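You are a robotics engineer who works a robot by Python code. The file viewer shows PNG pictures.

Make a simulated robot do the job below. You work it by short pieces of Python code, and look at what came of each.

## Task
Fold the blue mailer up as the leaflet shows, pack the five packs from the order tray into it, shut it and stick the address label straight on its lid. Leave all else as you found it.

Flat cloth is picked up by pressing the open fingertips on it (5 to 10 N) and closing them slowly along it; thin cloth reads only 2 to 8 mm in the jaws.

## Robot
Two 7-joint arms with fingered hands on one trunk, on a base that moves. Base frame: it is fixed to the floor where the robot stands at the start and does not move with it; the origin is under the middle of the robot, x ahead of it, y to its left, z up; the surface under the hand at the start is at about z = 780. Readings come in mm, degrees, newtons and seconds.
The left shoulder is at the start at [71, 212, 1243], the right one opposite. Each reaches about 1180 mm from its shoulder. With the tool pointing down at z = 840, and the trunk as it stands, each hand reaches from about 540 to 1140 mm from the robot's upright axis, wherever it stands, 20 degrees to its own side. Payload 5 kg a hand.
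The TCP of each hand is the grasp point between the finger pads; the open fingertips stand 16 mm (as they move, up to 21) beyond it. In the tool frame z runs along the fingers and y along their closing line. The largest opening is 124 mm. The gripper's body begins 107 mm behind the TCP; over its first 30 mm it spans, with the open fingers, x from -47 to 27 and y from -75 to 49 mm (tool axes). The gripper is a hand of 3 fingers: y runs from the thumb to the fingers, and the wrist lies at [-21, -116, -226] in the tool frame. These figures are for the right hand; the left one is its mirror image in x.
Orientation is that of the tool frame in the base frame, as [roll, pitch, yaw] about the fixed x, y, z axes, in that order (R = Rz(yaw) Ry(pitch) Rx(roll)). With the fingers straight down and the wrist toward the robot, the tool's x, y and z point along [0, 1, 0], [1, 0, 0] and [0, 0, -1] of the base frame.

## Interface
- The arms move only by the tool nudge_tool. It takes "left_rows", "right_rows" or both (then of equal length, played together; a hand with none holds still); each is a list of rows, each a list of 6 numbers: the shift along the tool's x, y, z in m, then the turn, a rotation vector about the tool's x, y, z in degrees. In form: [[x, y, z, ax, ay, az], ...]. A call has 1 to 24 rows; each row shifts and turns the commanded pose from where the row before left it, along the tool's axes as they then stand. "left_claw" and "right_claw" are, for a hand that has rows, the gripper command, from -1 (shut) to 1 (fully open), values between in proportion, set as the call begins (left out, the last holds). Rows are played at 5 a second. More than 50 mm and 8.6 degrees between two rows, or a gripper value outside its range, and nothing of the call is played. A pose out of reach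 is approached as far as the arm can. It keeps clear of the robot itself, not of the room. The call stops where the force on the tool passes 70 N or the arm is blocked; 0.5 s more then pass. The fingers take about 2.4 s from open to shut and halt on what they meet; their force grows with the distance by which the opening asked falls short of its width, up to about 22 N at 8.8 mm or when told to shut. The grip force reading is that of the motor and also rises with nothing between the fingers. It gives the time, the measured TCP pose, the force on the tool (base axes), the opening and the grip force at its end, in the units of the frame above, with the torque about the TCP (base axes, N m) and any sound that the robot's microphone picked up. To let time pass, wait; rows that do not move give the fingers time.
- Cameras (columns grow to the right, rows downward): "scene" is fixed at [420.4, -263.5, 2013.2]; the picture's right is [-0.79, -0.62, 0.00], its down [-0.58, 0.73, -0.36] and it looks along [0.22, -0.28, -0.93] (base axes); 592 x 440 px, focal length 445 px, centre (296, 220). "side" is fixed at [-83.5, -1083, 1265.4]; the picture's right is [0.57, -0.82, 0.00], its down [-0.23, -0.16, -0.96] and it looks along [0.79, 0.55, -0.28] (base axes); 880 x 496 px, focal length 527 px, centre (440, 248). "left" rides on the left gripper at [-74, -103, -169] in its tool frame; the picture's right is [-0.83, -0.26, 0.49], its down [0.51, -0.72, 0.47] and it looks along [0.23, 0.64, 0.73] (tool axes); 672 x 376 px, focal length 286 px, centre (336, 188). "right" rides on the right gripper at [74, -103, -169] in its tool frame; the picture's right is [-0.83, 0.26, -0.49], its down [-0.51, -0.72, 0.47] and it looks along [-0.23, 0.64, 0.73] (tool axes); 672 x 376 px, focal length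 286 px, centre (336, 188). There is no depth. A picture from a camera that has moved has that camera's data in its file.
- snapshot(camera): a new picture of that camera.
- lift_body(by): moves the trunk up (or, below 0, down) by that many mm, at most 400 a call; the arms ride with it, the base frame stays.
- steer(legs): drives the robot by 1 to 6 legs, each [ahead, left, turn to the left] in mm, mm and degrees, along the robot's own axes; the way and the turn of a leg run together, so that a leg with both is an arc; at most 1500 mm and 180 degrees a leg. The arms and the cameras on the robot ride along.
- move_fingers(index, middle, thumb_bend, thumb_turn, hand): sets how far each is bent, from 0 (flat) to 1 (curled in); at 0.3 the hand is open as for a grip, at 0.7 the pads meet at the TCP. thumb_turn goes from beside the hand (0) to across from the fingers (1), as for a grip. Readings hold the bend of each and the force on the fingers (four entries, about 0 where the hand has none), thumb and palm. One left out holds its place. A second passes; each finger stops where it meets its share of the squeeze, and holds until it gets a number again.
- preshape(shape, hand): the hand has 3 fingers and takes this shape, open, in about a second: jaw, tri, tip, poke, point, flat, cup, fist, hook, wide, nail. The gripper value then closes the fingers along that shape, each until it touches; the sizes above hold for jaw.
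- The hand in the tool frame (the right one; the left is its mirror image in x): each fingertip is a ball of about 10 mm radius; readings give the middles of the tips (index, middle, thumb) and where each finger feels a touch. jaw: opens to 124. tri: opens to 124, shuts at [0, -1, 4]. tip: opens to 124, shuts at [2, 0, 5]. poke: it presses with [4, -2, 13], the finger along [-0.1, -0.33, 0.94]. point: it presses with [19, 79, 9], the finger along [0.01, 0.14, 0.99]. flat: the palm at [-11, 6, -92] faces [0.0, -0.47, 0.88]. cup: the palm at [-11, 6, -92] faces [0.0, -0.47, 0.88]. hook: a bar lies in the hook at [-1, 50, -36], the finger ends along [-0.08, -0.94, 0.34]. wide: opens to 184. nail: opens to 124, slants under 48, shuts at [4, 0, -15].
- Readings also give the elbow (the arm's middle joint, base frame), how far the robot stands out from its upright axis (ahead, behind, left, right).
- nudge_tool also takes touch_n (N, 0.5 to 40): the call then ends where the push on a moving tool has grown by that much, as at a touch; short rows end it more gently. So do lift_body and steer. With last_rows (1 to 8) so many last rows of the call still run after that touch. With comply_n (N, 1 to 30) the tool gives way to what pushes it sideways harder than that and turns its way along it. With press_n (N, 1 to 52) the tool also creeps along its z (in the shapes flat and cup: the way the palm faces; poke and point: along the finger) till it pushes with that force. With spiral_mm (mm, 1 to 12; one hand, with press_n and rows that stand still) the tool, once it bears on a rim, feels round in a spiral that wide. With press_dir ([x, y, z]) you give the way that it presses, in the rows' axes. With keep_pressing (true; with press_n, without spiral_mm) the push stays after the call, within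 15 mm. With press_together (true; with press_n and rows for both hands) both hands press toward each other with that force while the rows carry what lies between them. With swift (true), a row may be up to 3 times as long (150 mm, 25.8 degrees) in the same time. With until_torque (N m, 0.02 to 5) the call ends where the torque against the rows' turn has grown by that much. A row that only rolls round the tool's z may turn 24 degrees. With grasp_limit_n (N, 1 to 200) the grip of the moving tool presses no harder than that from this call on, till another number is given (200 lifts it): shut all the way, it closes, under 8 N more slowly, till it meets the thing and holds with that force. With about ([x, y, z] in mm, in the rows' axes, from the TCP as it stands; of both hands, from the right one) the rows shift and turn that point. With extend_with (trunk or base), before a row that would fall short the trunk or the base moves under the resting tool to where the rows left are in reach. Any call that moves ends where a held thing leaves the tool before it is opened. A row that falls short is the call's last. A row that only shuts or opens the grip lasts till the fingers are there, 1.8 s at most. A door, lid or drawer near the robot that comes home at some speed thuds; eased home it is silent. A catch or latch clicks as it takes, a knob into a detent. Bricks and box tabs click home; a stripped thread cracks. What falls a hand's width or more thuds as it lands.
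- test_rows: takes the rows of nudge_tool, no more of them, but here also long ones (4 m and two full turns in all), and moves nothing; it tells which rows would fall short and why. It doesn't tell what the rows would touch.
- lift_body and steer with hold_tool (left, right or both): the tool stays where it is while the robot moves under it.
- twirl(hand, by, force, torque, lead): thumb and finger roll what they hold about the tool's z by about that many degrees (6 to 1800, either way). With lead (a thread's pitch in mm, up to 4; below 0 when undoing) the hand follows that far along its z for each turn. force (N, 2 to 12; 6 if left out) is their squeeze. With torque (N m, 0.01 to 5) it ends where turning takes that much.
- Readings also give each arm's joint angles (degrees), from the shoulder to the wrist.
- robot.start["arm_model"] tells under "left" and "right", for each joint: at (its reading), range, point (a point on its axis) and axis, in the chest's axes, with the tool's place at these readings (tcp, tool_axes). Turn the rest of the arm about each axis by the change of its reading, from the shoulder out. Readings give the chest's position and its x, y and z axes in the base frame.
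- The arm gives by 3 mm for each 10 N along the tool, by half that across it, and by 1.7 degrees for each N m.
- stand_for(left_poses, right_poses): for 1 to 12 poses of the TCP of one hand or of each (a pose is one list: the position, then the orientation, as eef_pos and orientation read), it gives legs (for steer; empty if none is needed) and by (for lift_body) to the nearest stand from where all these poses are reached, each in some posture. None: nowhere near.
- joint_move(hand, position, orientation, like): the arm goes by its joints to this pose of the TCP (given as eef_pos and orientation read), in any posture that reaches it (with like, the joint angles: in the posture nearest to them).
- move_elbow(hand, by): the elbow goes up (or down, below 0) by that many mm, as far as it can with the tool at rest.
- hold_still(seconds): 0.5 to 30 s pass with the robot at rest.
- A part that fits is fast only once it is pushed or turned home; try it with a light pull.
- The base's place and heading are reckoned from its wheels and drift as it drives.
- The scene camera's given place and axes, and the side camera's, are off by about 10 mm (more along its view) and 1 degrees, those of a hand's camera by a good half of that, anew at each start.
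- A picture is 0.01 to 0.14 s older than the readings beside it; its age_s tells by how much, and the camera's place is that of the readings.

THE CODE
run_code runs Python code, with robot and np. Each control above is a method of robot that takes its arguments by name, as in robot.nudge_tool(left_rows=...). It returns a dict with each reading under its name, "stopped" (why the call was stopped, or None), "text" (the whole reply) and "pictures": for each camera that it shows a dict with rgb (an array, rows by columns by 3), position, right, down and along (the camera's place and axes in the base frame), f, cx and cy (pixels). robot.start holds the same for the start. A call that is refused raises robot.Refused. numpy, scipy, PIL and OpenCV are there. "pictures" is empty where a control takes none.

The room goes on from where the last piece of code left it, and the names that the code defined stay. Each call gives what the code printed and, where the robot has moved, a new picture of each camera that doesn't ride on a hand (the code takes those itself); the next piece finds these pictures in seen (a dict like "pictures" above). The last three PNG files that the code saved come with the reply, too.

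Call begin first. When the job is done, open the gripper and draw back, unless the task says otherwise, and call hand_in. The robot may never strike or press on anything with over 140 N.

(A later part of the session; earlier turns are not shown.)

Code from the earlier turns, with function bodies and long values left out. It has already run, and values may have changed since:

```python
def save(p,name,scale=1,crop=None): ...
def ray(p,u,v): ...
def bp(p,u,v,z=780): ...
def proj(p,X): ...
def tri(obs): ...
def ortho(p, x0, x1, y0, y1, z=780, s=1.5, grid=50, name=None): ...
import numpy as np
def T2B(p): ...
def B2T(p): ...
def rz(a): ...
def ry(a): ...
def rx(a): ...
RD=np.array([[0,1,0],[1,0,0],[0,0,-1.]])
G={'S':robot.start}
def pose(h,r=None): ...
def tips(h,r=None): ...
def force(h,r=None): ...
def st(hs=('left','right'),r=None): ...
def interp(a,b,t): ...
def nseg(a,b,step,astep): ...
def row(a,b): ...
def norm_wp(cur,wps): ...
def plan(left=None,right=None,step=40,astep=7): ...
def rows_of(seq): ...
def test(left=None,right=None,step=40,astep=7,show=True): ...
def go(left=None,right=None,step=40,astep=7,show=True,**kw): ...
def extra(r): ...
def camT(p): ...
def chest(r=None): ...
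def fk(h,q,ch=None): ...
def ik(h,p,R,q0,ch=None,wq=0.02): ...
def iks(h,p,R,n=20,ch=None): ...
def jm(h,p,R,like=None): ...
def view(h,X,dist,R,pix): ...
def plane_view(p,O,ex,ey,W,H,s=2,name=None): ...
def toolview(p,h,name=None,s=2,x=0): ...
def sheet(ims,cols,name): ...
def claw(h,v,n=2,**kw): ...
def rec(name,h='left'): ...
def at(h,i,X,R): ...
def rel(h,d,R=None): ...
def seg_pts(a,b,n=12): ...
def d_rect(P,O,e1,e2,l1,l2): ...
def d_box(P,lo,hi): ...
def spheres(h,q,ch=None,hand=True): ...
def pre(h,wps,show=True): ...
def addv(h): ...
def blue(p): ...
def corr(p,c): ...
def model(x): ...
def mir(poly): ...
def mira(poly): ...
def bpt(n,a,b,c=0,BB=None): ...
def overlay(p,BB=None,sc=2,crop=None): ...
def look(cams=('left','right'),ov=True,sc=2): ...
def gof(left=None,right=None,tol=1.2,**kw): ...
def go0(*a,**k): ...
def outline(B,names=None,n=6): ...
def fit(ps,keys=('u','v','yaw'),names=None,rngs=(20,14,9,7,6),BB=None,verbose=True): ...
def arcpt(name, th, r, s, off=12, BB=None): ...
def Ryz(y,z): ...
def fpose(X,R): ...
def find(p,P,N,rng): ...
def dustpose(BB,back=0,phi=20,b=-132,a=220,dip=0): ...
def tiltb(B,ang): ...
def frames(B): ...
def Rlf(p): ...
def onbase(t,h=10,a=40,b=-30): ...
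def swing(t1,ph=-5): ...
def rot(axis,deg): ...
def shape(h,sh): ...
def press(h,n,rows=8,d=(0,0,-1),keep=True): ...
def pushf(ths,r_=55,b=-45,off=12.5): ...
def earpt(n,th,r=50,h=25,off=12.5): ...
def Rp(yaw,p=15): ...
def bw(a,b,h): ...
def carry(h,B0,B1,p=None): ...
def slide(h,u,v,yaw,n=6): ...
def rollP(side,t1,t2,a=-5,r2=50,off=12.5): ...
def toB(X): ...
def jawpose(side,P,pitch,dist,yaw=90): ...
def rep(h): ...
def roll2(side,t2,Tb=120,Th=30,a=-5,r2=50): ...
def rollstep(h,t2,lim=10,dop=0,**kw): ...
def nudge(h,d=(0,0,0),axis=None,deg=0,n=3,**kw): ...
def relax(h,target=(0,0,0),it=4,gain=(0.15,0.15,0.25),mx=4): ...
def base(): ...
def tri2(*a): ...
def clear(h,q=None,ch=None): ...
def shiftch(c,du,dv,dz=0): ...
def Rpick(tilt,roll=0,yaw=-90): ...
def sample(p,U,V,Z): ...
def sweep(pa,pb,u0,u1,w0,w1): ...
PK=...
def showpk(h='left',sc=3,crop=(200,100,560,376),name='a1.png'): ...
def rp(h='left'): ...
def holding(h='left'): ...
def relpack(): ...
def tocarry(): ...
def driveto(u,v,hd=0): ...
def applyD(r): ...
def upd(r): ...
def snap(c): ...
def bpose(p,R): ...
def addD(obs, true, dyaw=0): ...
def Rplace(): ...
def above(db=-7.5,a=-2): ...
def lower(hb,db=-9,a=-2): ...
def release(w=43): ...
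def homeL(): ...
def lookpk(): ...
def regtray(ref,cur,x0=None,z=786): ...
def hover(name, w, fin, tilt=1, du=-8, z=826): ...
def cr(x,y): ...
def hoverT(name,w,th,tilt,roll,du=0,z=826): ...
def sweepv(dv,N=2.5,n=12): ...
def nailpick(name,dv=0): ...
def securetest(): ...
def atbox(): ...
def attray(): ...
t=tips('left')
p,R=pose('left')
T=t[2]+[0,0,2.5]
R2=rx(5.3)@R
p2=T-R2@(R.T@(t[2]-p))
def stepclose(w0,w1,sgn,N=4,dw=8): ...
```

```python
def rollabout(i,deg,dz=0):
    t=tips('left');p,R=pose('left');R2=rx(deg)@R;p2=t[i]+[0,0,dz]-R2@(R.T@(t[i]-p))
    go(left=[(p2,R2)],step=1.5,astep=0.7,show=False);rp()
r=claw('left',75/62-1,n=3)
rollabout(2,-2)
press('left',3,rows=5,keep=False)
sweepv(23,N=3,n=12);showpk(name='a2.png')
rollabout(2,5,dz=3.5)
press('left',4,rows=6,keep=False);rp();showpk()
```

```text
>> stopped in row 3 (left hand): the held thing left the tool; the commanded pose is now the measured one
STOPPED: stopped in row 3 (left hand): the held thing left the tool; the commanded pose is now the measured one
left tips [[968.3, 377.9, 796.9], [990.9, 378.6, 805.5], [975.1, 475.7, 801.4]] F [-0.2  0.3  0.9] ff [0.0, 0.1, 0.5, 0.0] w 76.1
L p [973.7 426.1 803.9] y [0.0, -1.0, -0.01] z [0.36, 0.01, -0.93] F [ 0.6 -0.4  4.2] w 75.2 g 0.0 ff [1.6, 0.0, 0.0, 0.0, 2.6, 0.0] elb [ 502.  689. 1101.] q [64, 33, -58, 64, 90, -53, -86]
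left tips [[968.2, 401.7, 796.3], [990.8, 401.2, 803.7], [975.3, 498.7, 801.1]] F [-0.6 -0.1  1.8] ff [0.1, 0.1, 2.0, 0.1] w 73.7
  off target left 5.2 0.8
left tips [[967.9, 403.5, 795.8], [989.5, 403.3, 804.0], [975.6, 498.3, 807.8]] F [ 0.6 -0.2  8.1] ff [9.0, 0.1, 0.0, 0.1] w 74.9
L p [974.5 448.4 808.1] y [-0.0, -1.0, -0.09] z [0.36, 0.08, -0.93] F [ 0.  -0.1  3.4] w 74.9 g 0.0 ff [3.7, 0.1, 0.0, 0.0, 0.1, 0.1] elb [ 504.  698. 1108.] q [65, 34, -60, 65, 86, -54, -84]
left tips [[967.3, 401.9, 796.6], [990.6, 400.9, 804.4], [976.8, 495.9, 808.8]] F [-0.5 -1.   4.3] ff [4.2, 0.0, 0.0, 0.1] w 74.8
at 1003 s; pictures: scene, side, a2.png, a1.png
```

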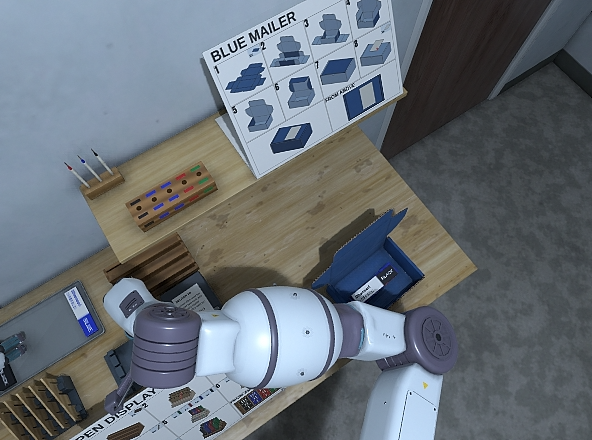

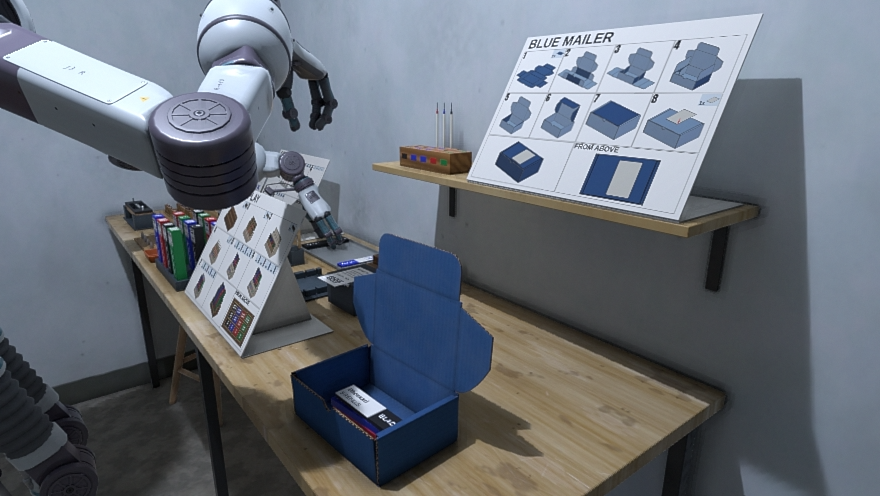

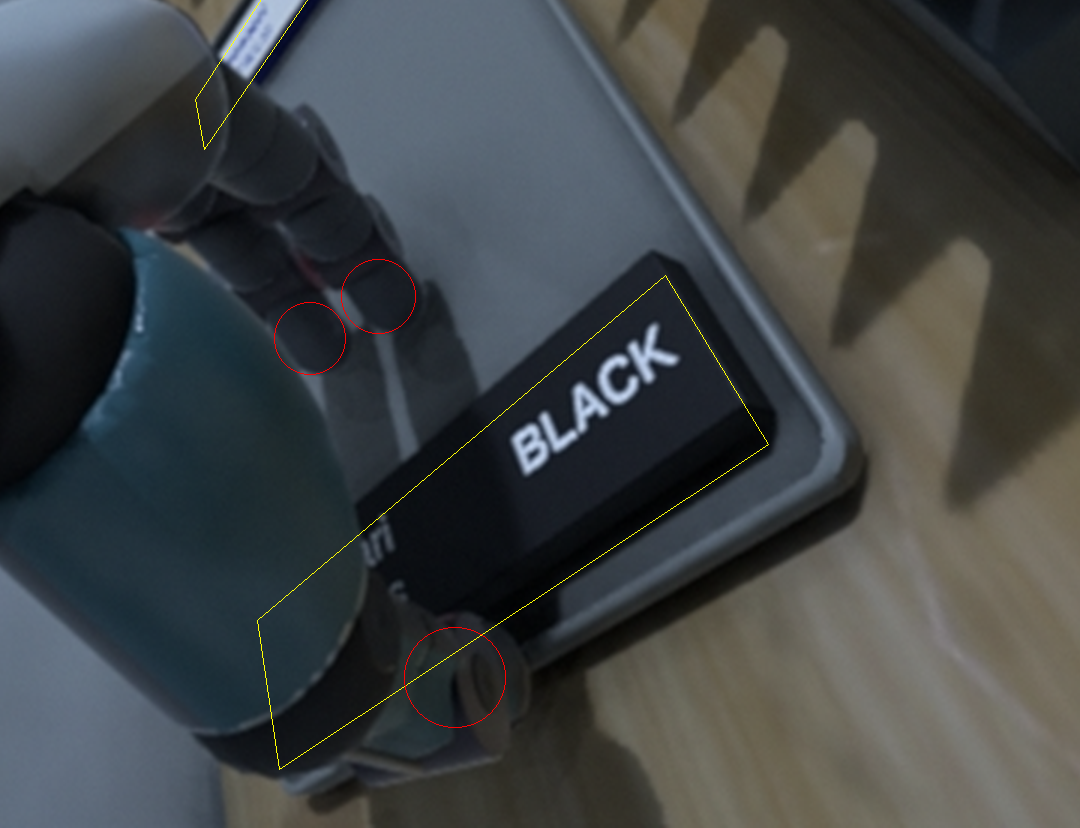

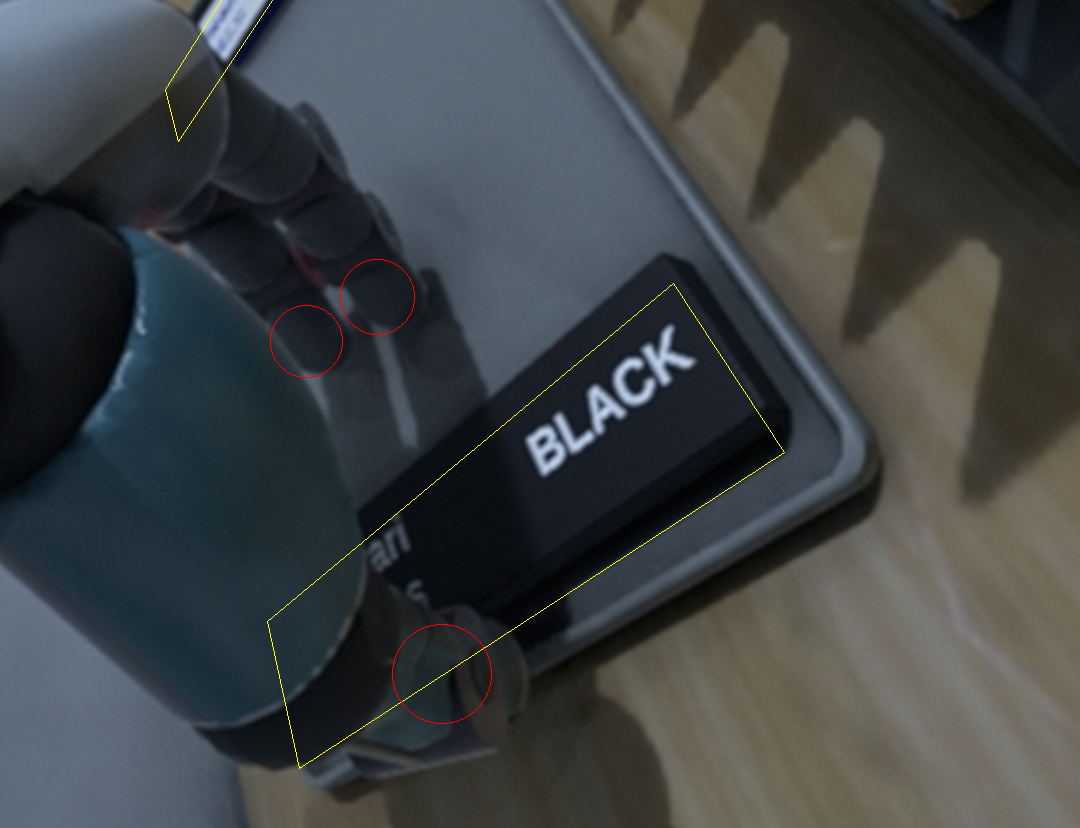

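```python
for k in range(2):
    t=tips('left');d=t[2][2]-803.6
    if abs(d)>0.8: rollabout(0,-np.degrees(d/95),dz=-0.8);press('left',4,rows=5,keep=False);rp()
stepclose(75,51,-1);showpk()
```

```text
left tips [[969.7, 402.0, 796.5], [991.7, 401.2, 804.8], [977.9, 496.3, 804.1]] F [0.  0.5 5.4] ff [5.4, 0.0, 0.0, 0.0] w 75.2
L p [975.6 448.6 806. ] y [0.0, -1.0, -0.04] z [0.37, 0.04, -0.93] F [-0.1  1.1  3.1] w 75.2 g 0.1 ff [3.8, 0.0, 0.0, 0.0, 0.0, 0.1] elb [ 497.  693. 1102.] q [64, 34, -58, 64, 89, -54, -87]
left tips [[969.9, 401.9, 796.4], [991.9, 401.1, 804.8], [977.7, 496.2, 804.6]] F [ 0.4 -0.1  3.6] ff [3.8, 0.0, 0.1, 0.1] w 75.2
left tips [[968.9, 402.6, 796.0], [990.2, 402.0, 803.9], [976.4, 497.1, 802.3]] F [-0.4  0.2  4.9] ff [4.4, 0.0, 0.6, 0.0] w 74.5
L p [974.4 449.7 806.5] y [-0.0, -1.0, -0.02] z [0.36, 0.02, -0.93] F [-0.3  1.7  5.3] w 76.3 g 0.1 ff [5.3, 0.0, 0.1, 0.0, 0.0, 0.0] elb [ 497.  696. 1101.] q [64, 34, -57, 64, 90, -54, -88]
left tips [[967.7, 403.2, 797.7], [990.6, 402.0, 805.8], [975.8, 497.7, 803.8]] F [0.9 0.3 5.4] ff [5.2, 0.0, 0.1, 0.1] w 76.2
67 [969.5 407.2 794.6] [976.4 485.1 801.1] [0.1 1.2 4.2] [3.3, 0.0, 1.1]
59 [967.5 407.  797.1] [974.7 479.7 802.7] [-0.4  0.1  2.5] [2.5, 0.1, 0.6]
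51 [968.2 406.4 795.4] [975.5 470.  802.1] [-0.4  0.9  3.6] [3.1, 0.0, 0.5]
at 1013 s; pictures: scene, side, a1.png
```

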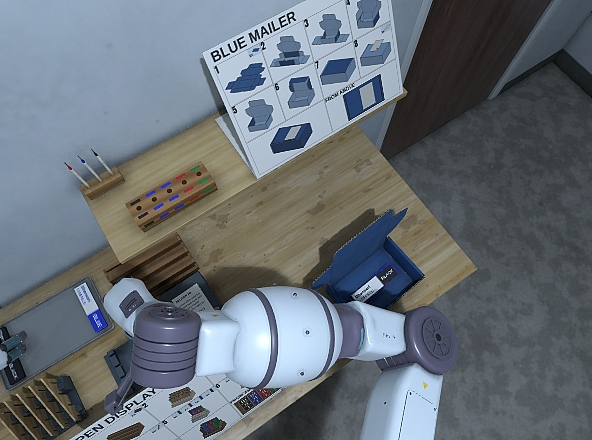

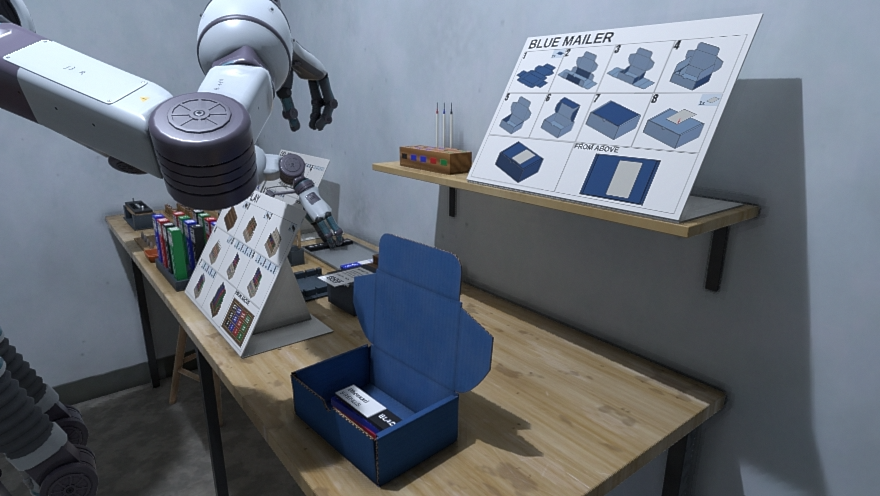

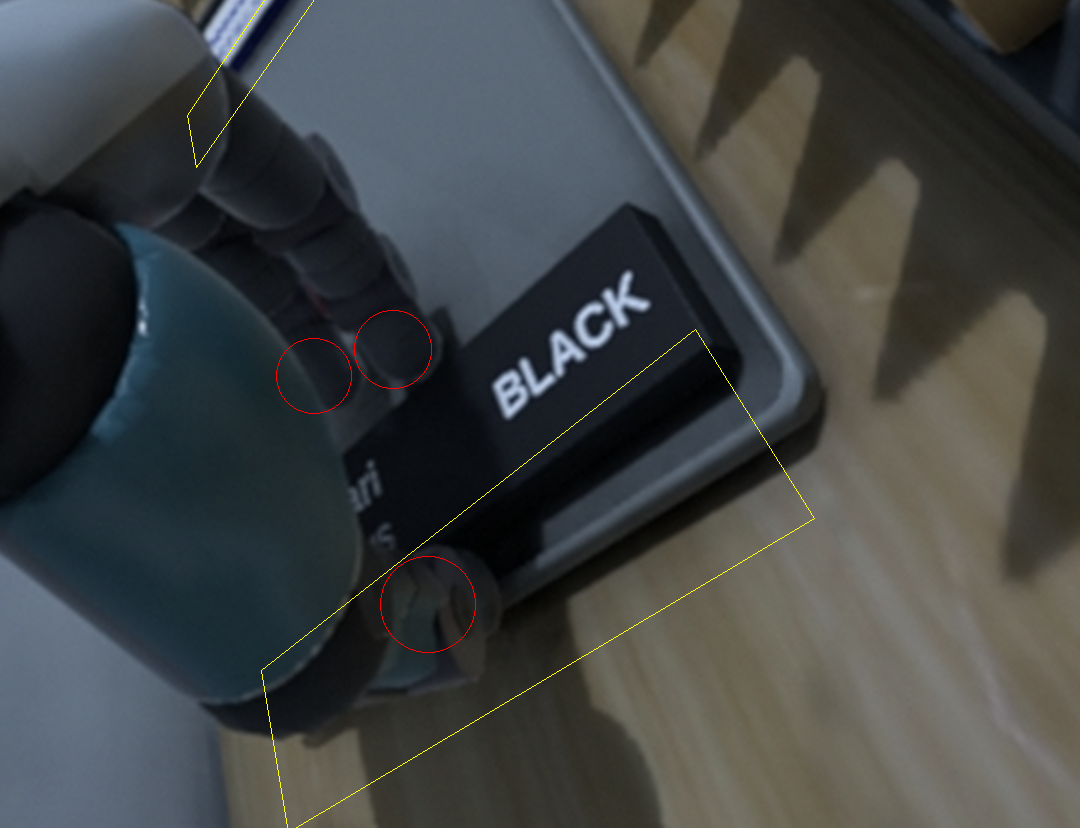

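```python
print(G['S'].get('left_touch'),G['S']['left_fingertips'])
rollabout(0,-2.5,dz=0.3)
press('left',6,rows=5,keep=False);rp();print(G['S'].get('left_touch'),G['S']['left_fingertips'])
R=pose('left')[1]
r=upd(robot.nudge_tool(left_rows=[[0]*6]*6,left_claw=-1,grasp_limit_n=6,press_n=3,press_dir=[float(x) for x in R.T@np.array([0,0,-1.])]));extra(r);rp();print(G['S'].get('left_touch'))
showpk(name='a2.png')
nudge('left',(0,0,10),n=4);rp();showpk()
```

```text
[[-12.9, 32.2, 16.4], None, [-3.2, -33.4, 12.8]] [[-8.1, 30.9, 5.6], [15.1, 35.3, 4.3], [0.3, -32.9, 3.6]]
left tips [[968.5, 401.4, 797.3], [989.3, 401.7, 806.1], [976.3, 471.2, 801.3]] F [-0.4 -1.   6. ] ff [0.0, 0.1, 6.7, 0.0] w 49.4
   >> stopped in row 1 (left hand): the held thing left the tool; the commanded pose is now the measured one
STOPPED: stopped in row 1 (left hand): the held thing left the tool; the commanded pose is now the measured one
L p [975.  435.6 804.6] y [-0.0, -1.0, 0.0] z [0.36, -0.0, -0.93] F [ 0.4 -1.   3.1] w 51.3 g 0.1 ff [0.0, 0.0, 0.1, 0.0, 3.2, 0.0] elb [ 497.  688. 1095.] q [63, 33, -56, 64, 91, -54, -88]
left tips [[969.7, 400.2, 797.6], [990.9, 399.6, 805.5], [975.8, 472.6, 801.6]] F [ 0.6 -1.   3. ] ff [0.0, 0.1, 3.2, 0.0] w 51.7
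[None, None, [-3.9, -37.0, 11.7]] [[-7.5, 35.6, 4.9], [15.1, 36.2, 5.3], [-0.2, -36.8, 3.0]]
left tips [[967.2, 415.8, 797.0], [990.1, 417.7, 806.7], [976.4, 466.9, 801.0]] F [-0.2  0.   2.9] ff [2.9, 2.6, 6.2, 0.0] w 27.0
[[-9.2, 12.4, 6.2], [14.0, 15.6, 14.3], [-1.6, -24.7, 9.0]]
   >> stopped in row 4 (left hand): the held thing left the tool; the commanded pose is now the measured one
left tips [[969.4, 426.1, 805.3], [990.5, 430.9, 813.9], [976.0, 454.9, 809.2]] F [ 0.6 -0.6  2. ] ff [1.0, 0.0, 1.6, 0.0] w 7.9
at 1020 s; pictures: scene, side, a2.png, a1.png
```

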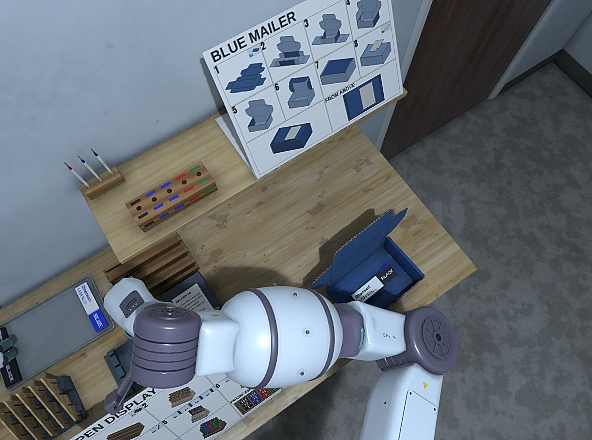

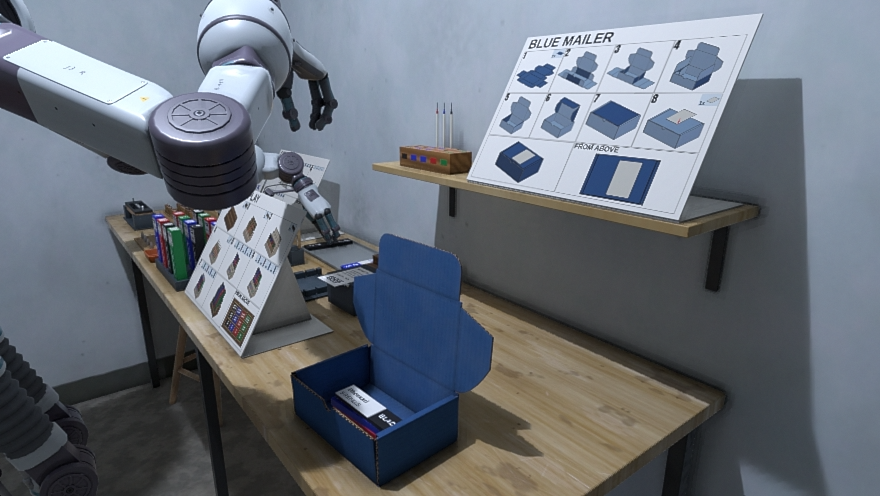

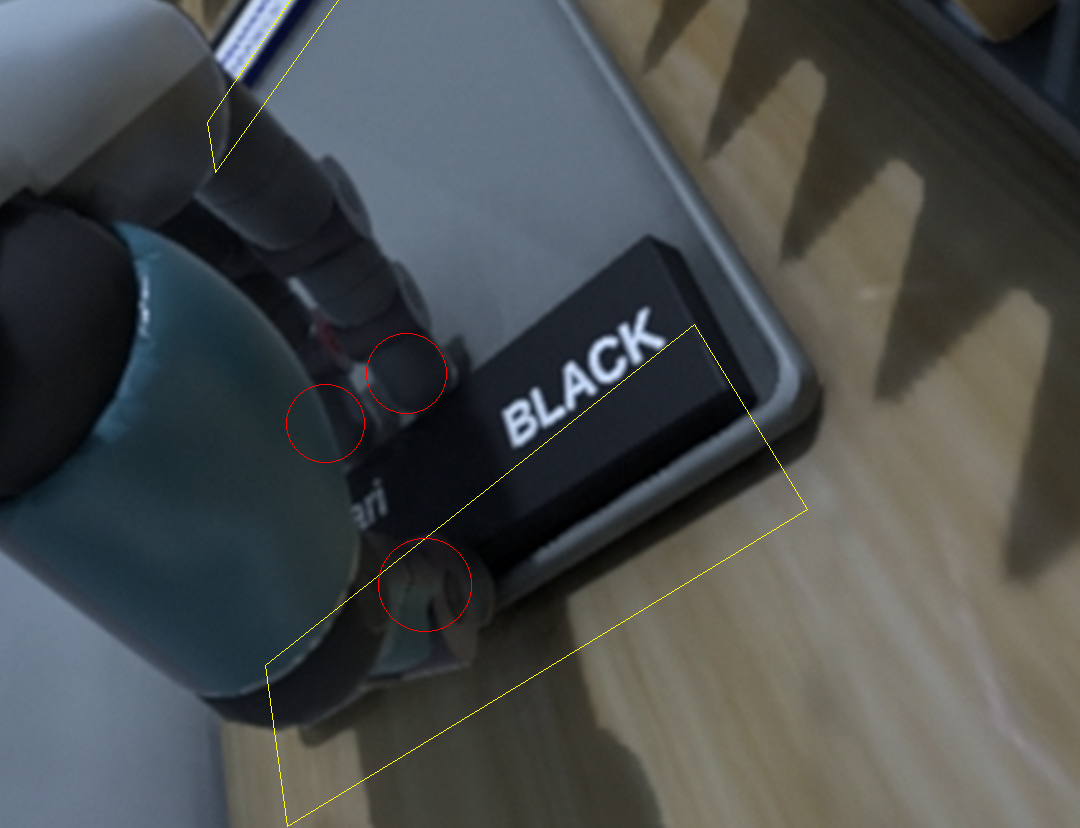

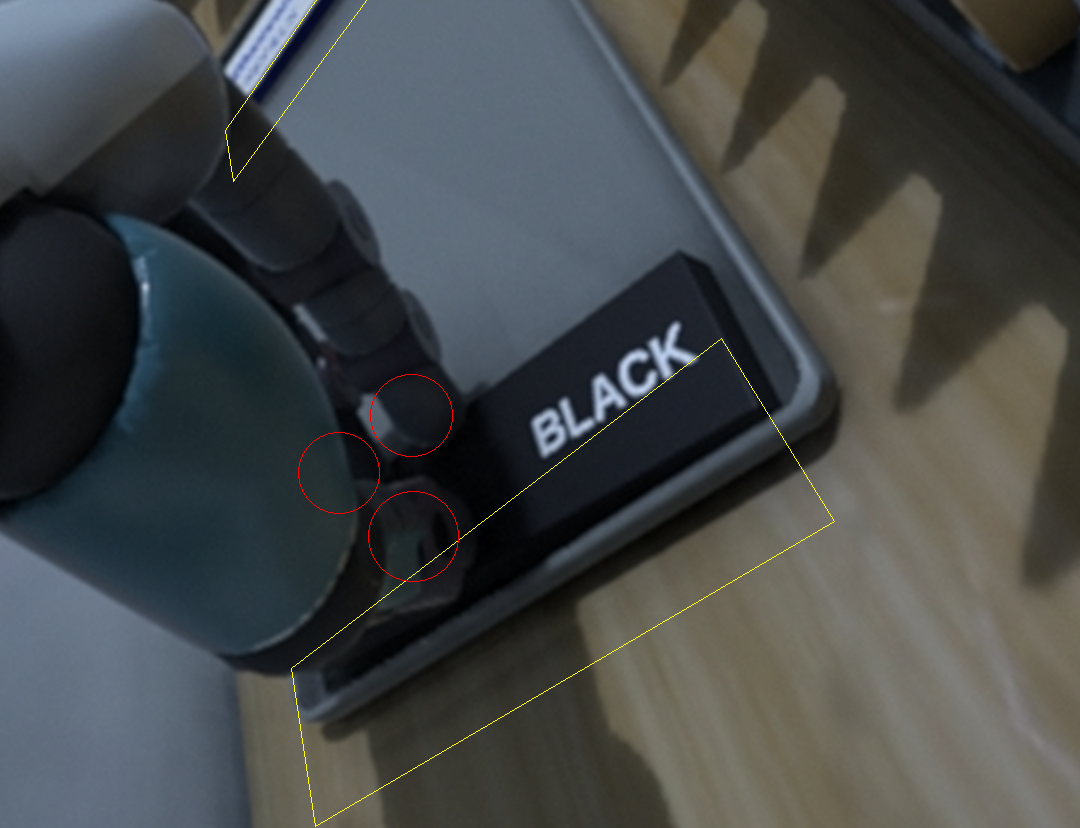

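```python
p,R=pose('left')
r=claw('left',30/62-1,n=3,grasp_limit_n=200)
go(left=[(p+[0,0,30],R),(np.array([945,430,930.]),Rpick(14))],step=12,show=False)
G['left']=snap('left');ortho(G['left'],870,1090,170,530,z=792,s=3,grid=20,name='o1.png')
c0=chest()
for X in ([930,265,800],[960,270,800]):
  for yaw,tilt in ((90,0),(90,15),(60,10),(30,0)):
    R=ry(-tilt)@rz(yaw)@RD
    S=iks('right',np.array(X,float),R,n=24);best=None
    for s in S:
        q=[x for x in s if np.ndim(x)==1 and len(x)==7][0];c=clear('right',q)
        if best is None or min(c.values())>min(best[0].values()): best=(c,q)
    print(X,yaw,tilt,len(S),None if best is None else (best[0],best[1].round(),fk('right',best[1])[2][3].round()))
```

```text
[930, 265, 800] 90 0 10 ({'pen': 37, 'shelf': -20, 'leaf': 274, 'table': 95, 'gel': 267, 'up': 237, 'div': 69, 'wall': 78}, array([ 82.,  18., -93.,  54., -64.,  52., 110.]), array([ 606.,  -81., 1180.]))
[930, 265, 800] 90 15 11 ({'pen': 40, 'shelf': 12, 'leaf': 266, 'table': 92, 'gel': 271, 'up': 203, 'div': 47, 'wall': 137}, array([  91.,   22., -113.,   69.,  -59.,   27.,  110.]), array([ 615., -119., 1241.]))
[930, 265, 800] 60 10 16 ({'pen': 33, 'shelf': 35, 'leaf': 277, 'table': 94, 'gel': 272, 'up': 149, 'div': 55, 'wall': 144}, array([  97.,   21., -124.,   76., -107.,   11., -169.]), array([ 623., -117., 1280.]))
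[930, 265, 800] 30 0 15 ({'pen': -4, 'shelf': 56, 'leaf': 283, 'table': 95, 'gel': 271, 'up': 140, 'div': 58, 'wall': 127}, array([  83.,   25.,  -99.,   78., -132.,   39., -136.]), array([ 591., -139., 1189.]))
[960, 270, 800] 90 0 10 ({'pen': -20, 'shelf': 0, 'leaf': 320, 'table': 95, 'gel': 260, 'up': 210, 'div': 92, 'wall': 48}, array([ 67.,   6., -44.,  43.,  73., -73., -73.]), array([ 570.,    1., 1085.]))
[960, 270, 800] 90 15 11 ({'pen': 86, 'shelf': -3, 'leaf': 307, 'table': 92, 'gel': 262, 'up': 223, 'div': 67, 'wall': 107}, array([ 104.,    9., -144.,   61.,    8.,   23.,   67.]), array([ 648.,  -23., 1322.]))
[960, 270, 800] 60 10 16 ({'pen': 19, 'shelf': 22, 'leaf': 271, 'table': 94, 'gel': 263, 'up': 172, 'div': 76, 'wall': 114}, array([  87.,   23., -106.,   70.,  -99.,   21.,  169.]), array([ 604., -125., 1212.]))
[960, 270, 800] 30 0 15 ({'pen': 20, 'shelf': 34, 'leaf': 288, 'table': 95, 'gel': 264, 'up': 168, 'div': 55, 'wall': 97}, array([  87.,   21., -104.,   72., -125.,   34., -138.]), array([ 608., -112., 1211.]))
at 1025 s; pictures: scene, side, o1.png
```

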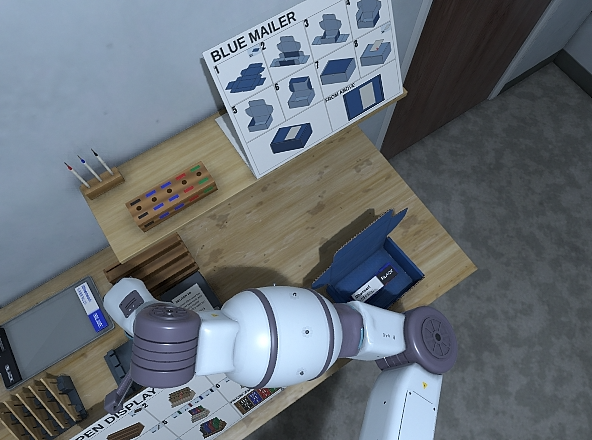

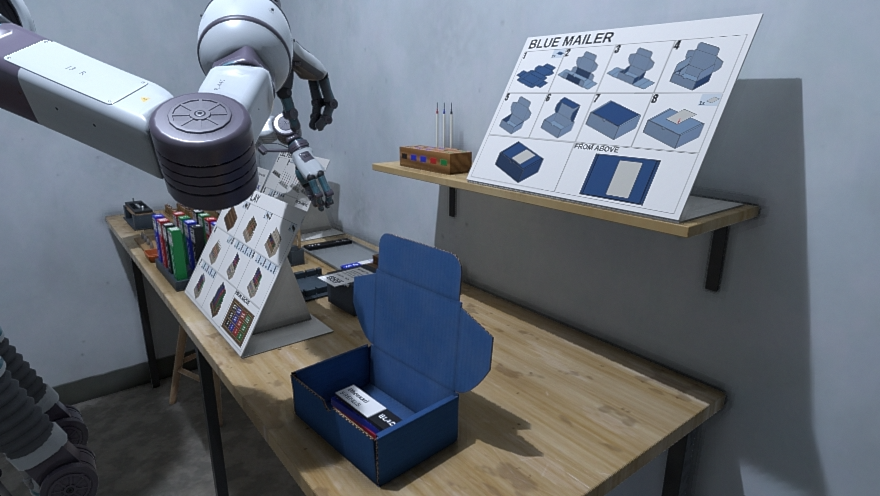

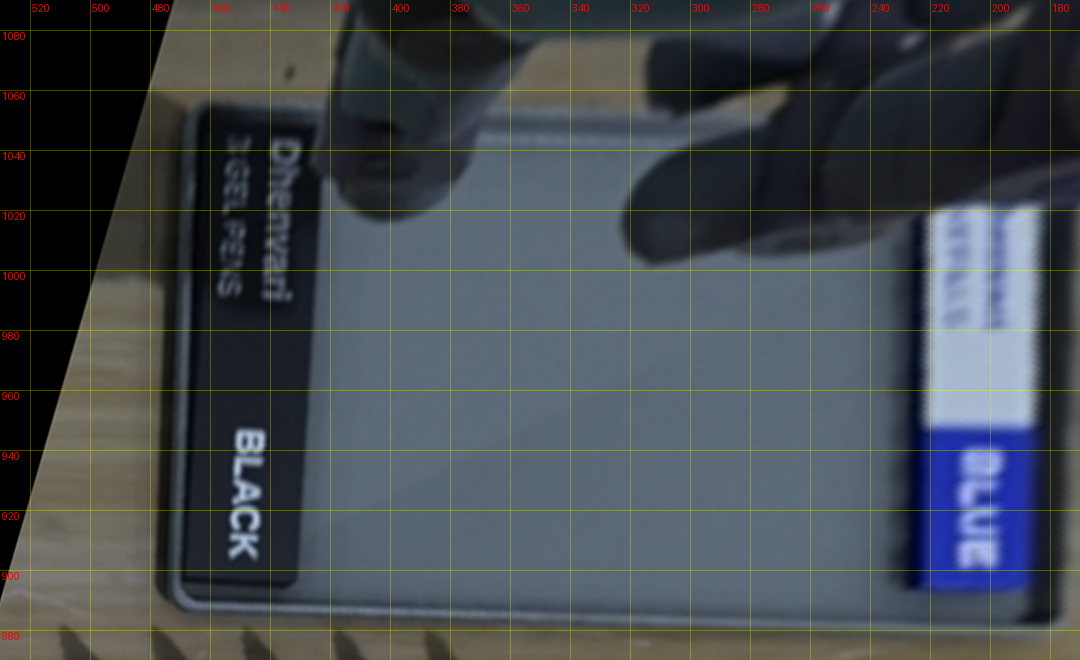

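```python
PK['black'].update(c=(973,445.5),yaw=-2.9);PK['wb'].update(c=(965,203),yaw=-1.3)
hoverT('black',90,-19,21,0,z=822)
X,R=G['X'],G['R']
go(left=[(X+[0,0,800],R)],step=1.5,touch_n=2,show=False);rp()
sweepv(32,N=3,n=14);showpk(name='a2.png')
sweepv(-12,N=3,n=8);showpk()
```

```text
pre left {'pen': 209, 'shelf': 313, 'leaf': 670, 'table': 87, 'gel': 54, 'up': 45, 'div': 5, 'wall': 115} ikerr 0.0 q [ 63.  30. -57.  64.  89. -54. -87.]
Traceback (most recent call last):
  File "code138", line 2, in <module>
    hoverT('black',90,-19,21,0,z=822)
    ~~~~~~^^^^^^^^^^^^^^^^^^^^^^^^^^^
  File "code120", line 5, in hoverT
    wl=[(X+[0,0,900],R),(X+[0,0,z],R)];m,e=pre('left',wl+[(X+[0,0,795],R)]);assert min(m.values())>12 and e<2
                                                                                   ^^^^^^^^^^^^^^^^^^^^^^^^^^
AssertionError
at 1025 s; pictures: none, as the robot has not moved
```

```python
q0=np.array(G['S']['left_joint angles'])
for w in (40,70,90):
  for tilt in (8,11,14,17):
    out=[]
    for v in (400,445,480):
        R=Rpick(tilt);X=np.array([973,v,805])-R@[0,-(w/2+11),3.3];q,e=ik('left',X,R,q0);c=clear('left',q);k=min(c,key=c.get);out.append((k,c[k]))
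    print(w,tilt,out)
```

```text
40 8 [('gel', 42), ('gel', 14), ('gel', 6)]
40 11 [('div', 37), ('gel', 24), ('gel', 17)]
40 14 [('div', 30), ('gel', 33), ('gel', 25)]
40 17 [('div', 23), ('div', 30), ('gel', 32)]
70 8 [('div', 45), ('gel', 22), ('gel', 8)]
70 11 [('div', 37), ('gel', 31), ('gel', 18)]
70 14 [('div', 30), ('div', 31), ('gel', 28)]
70 17 [('div', 23), ('div', 24), ('gel', 37)]
90 8 [('div', 45), ('gel', 28), ('gel', 11)]
90 11 [('div', 37), ('gel', 36), ('gel', 20)]
90 14 [('div', 30), ('div', 30), ('gel', 30)]
90 17 [('div', 23), ('div', 23), ('div', 35)]
at 1025 s; pictures: none, as the robot has not moved
```

```python
def hoverT(name,w,th,tilt,roll,du=0,z=826,zlow=795):
    P=PK[name];R=rz(P['yaw'])@rx(-roll)@Rpick(tilt)
    T=np.array([*P['c'],0])+rz(P['yaw'])@[du,P['W']/2+th,0]
    X=T-R@[0,-(w/2+11),3.3]
    wl=[(X+[0,0,880],R),(X+[0,0,z],R)];m,e=pre('left',wl+[(X+[0,0,zlow],R)]);assert min(m.values())>12 and e<2
    go(left=wl[:1],step=20,left_claw=w/62-1,show=False);gof(left=wl[1:],step=12,show=False);rp();G['X']=X;G['R']=R
hoverT('black',90,-19,14,0,z=822,zlow=803)
X,R=G['X'],G['R']
go(left=[(X+[0,0,800],R)],step=1.5,touch_n=2,show=False);rp()
sweepv(32,N=3,n=14);showpk(name='a2.png')
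sweepv(-12,N=3,n=8);showpk()
```

```text
pre left {'pen': 207, 'shelf': 317, 'leaf': 672, 'table': 99, 'gel': 40, 'up': 68, 'div': 29, 'wall': 88} ikerr 0.0 q [ 67.  28. -58.  59.  91. -61. -85.]
left tips [[958.7, 335.1, 816.7], [983.6, 333.6, 823.0], [973.3, 443.4, 819.5]] F [-0.2 -0.4  0.1] ff [0.1, 0.0, 0.1, 0.0] w 90.4
   >> stopped in row 11 (left hand): the force on the tool changed by as much as was asked; the commanded pose now lies on the row's line, as far along as the tool got
STOPPED: stopped in row 11 (left hand): the force on the tool changed by as much as was asked; the commanded pose now lies on the row's line, as far along as the tool got
left tips [[960.3, 335.8, 803.8], [985.2, 334.3, 810.1], [974.8, 444.1, 806.8]] F [1.1 0.8 0.5] ff [0.1, 0.0, 0.3, 0.0] w 90.4
left tips [[959.4, 368.6, 800.2], [984.3, 367.2, 806.4], [973.9, 477.0, 805.1]] F [-0.  -0.3  1.6] ff [0.0, 0.1, 2.0, 0.0] w 89.0
left tips [[958.7, 357.2, 799.8], [983.6, 355.8, 806.1], [972.5, 465.2, 803.2]] F [-1.6  1.4  3.1] ff [0.0, 0.0, 3.8, 0.1] w 91.0
at 1038 s; pictures: scene, side, a2.png, a1.png
```

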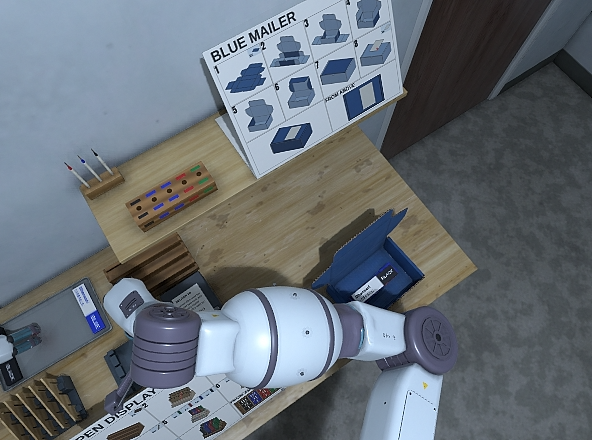

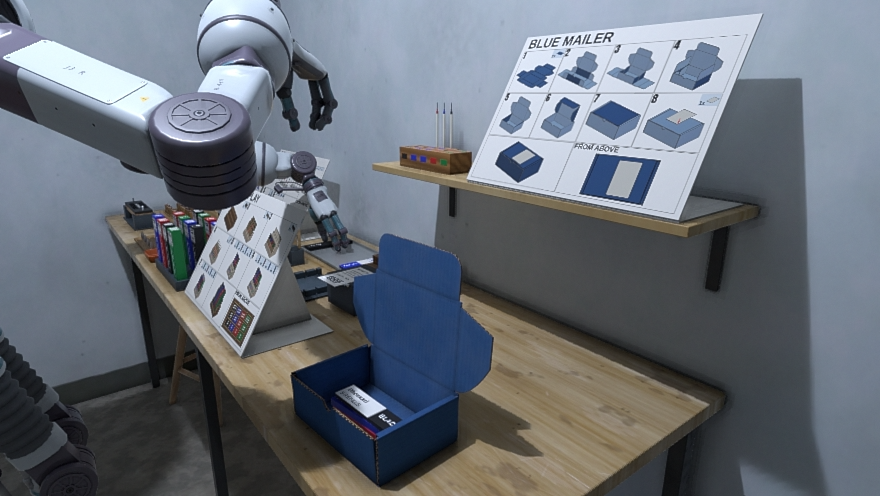

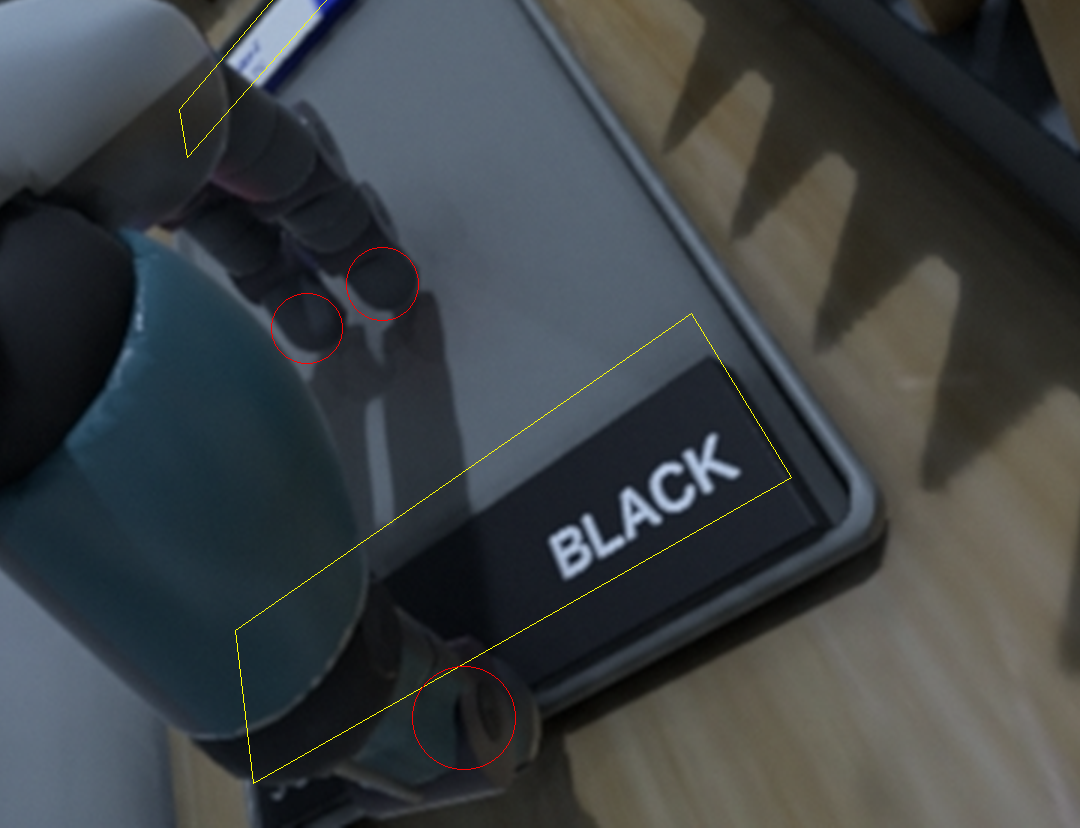

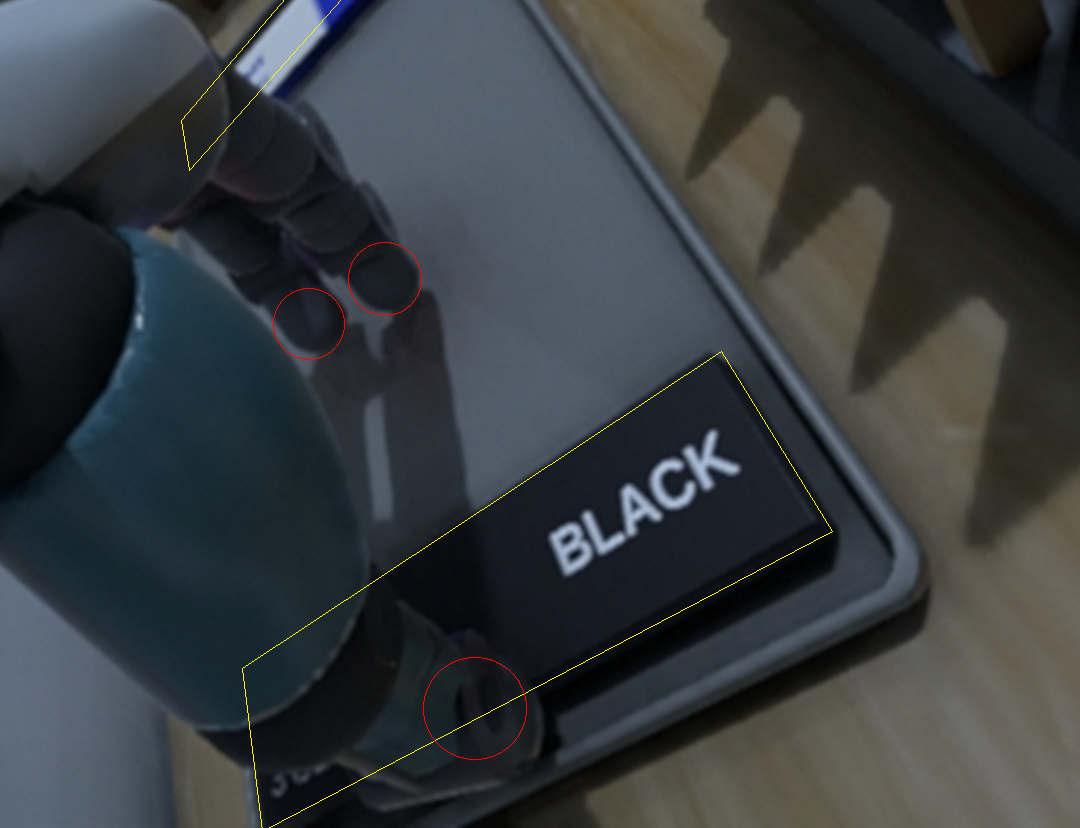

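```python
sweepv(-20,N=2.5,n=10);showpk(name='a2.png')
sweepv(-30,N=2.5,n=12);showpk()
```

```text
left tips [[959.1, 336.5, 799.8], [984.0, 335.0, 806.1], [973.4, 445.1, 804.1]] F [-0.5  0.7  2.8] ff [0.0, 0.0, 3.0, 0.1] w 89.8
left tips [[959.7, 306.4, 801.1], [984.6, 305.0, 807.3], [974.0, 413.7, 805.7]] F [ 0.8 -0.2  2.4] ff [0.0, 0.0, 1.9, 0.1] w 88.7
at 1045 s; pictures: scene, side, a2.png, a1.png
```

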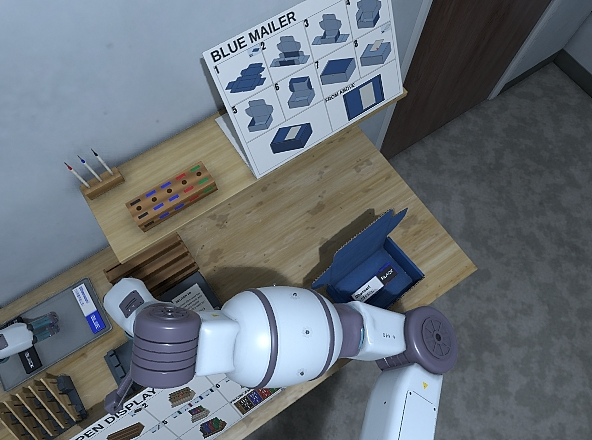

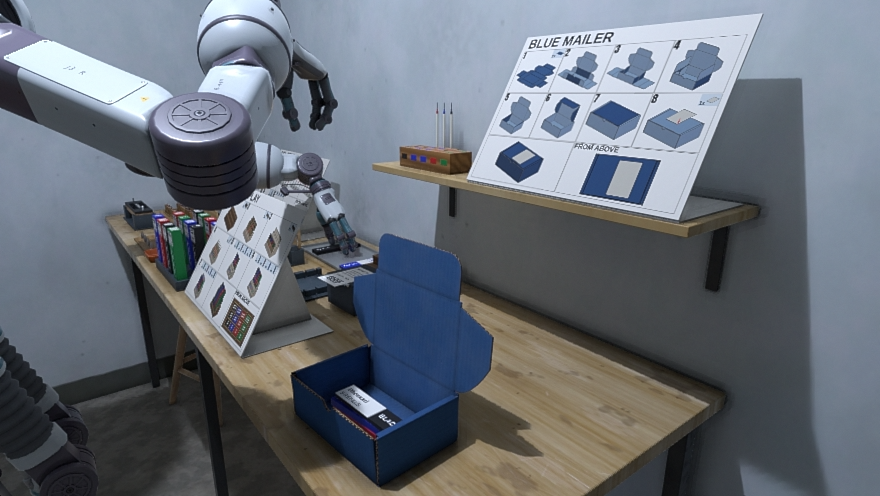

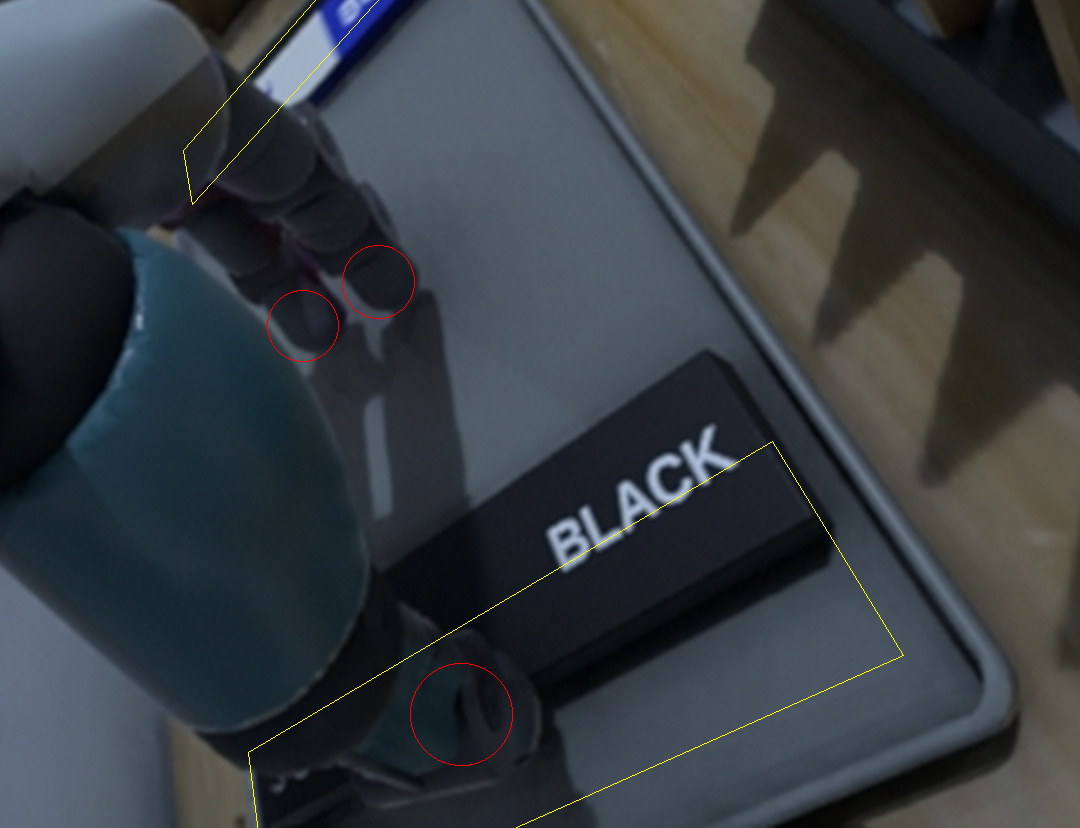

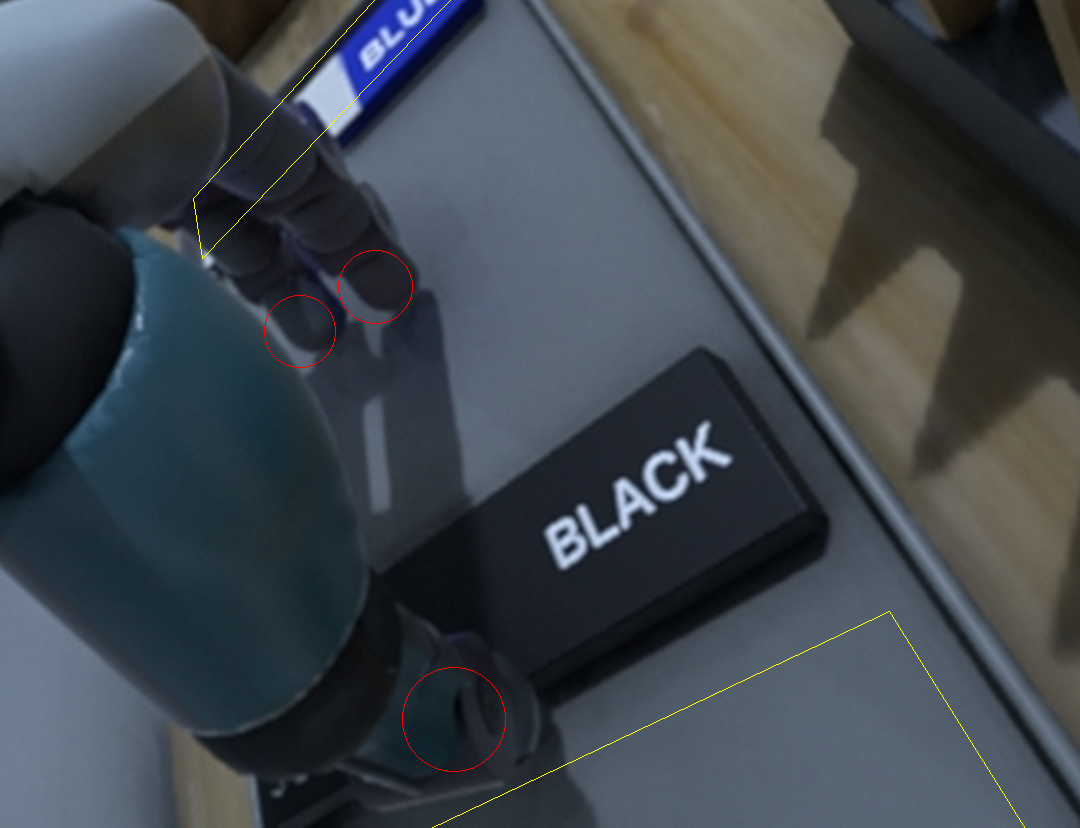

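```python
sweepv(-25,N=2.5,n=10)
p,R=pose('left')
go(left=[(p+[0,0,25],R),(np.array([960,380,900.]),Rpick(5))],step=12,show=False)
shape('left','flat');print(G['S']['left_fingertips'])
G['left']=snap('left');ortho(G['left'],870,1090,170,530,z=792,s=3,grid=20,name='o1.png');overlay(G['left'],False,2).save('a1.png')
```

```text
left tips [[957.9, 280.9, 801.8], [982.8, 279.5, 808.0], [972.1, 389.8, 804.3]] F [0.8 0.3 2.4] ff [0.0, 0.0, 2.8, 0.0] w 90.1
[[-15.7, 118.0, -29.9], [14.7, 131.0, -23.4], [-51.8, 69.3, -58.1]]
at 1052 s; pictures: scene, side, o1.png, a1.png
```

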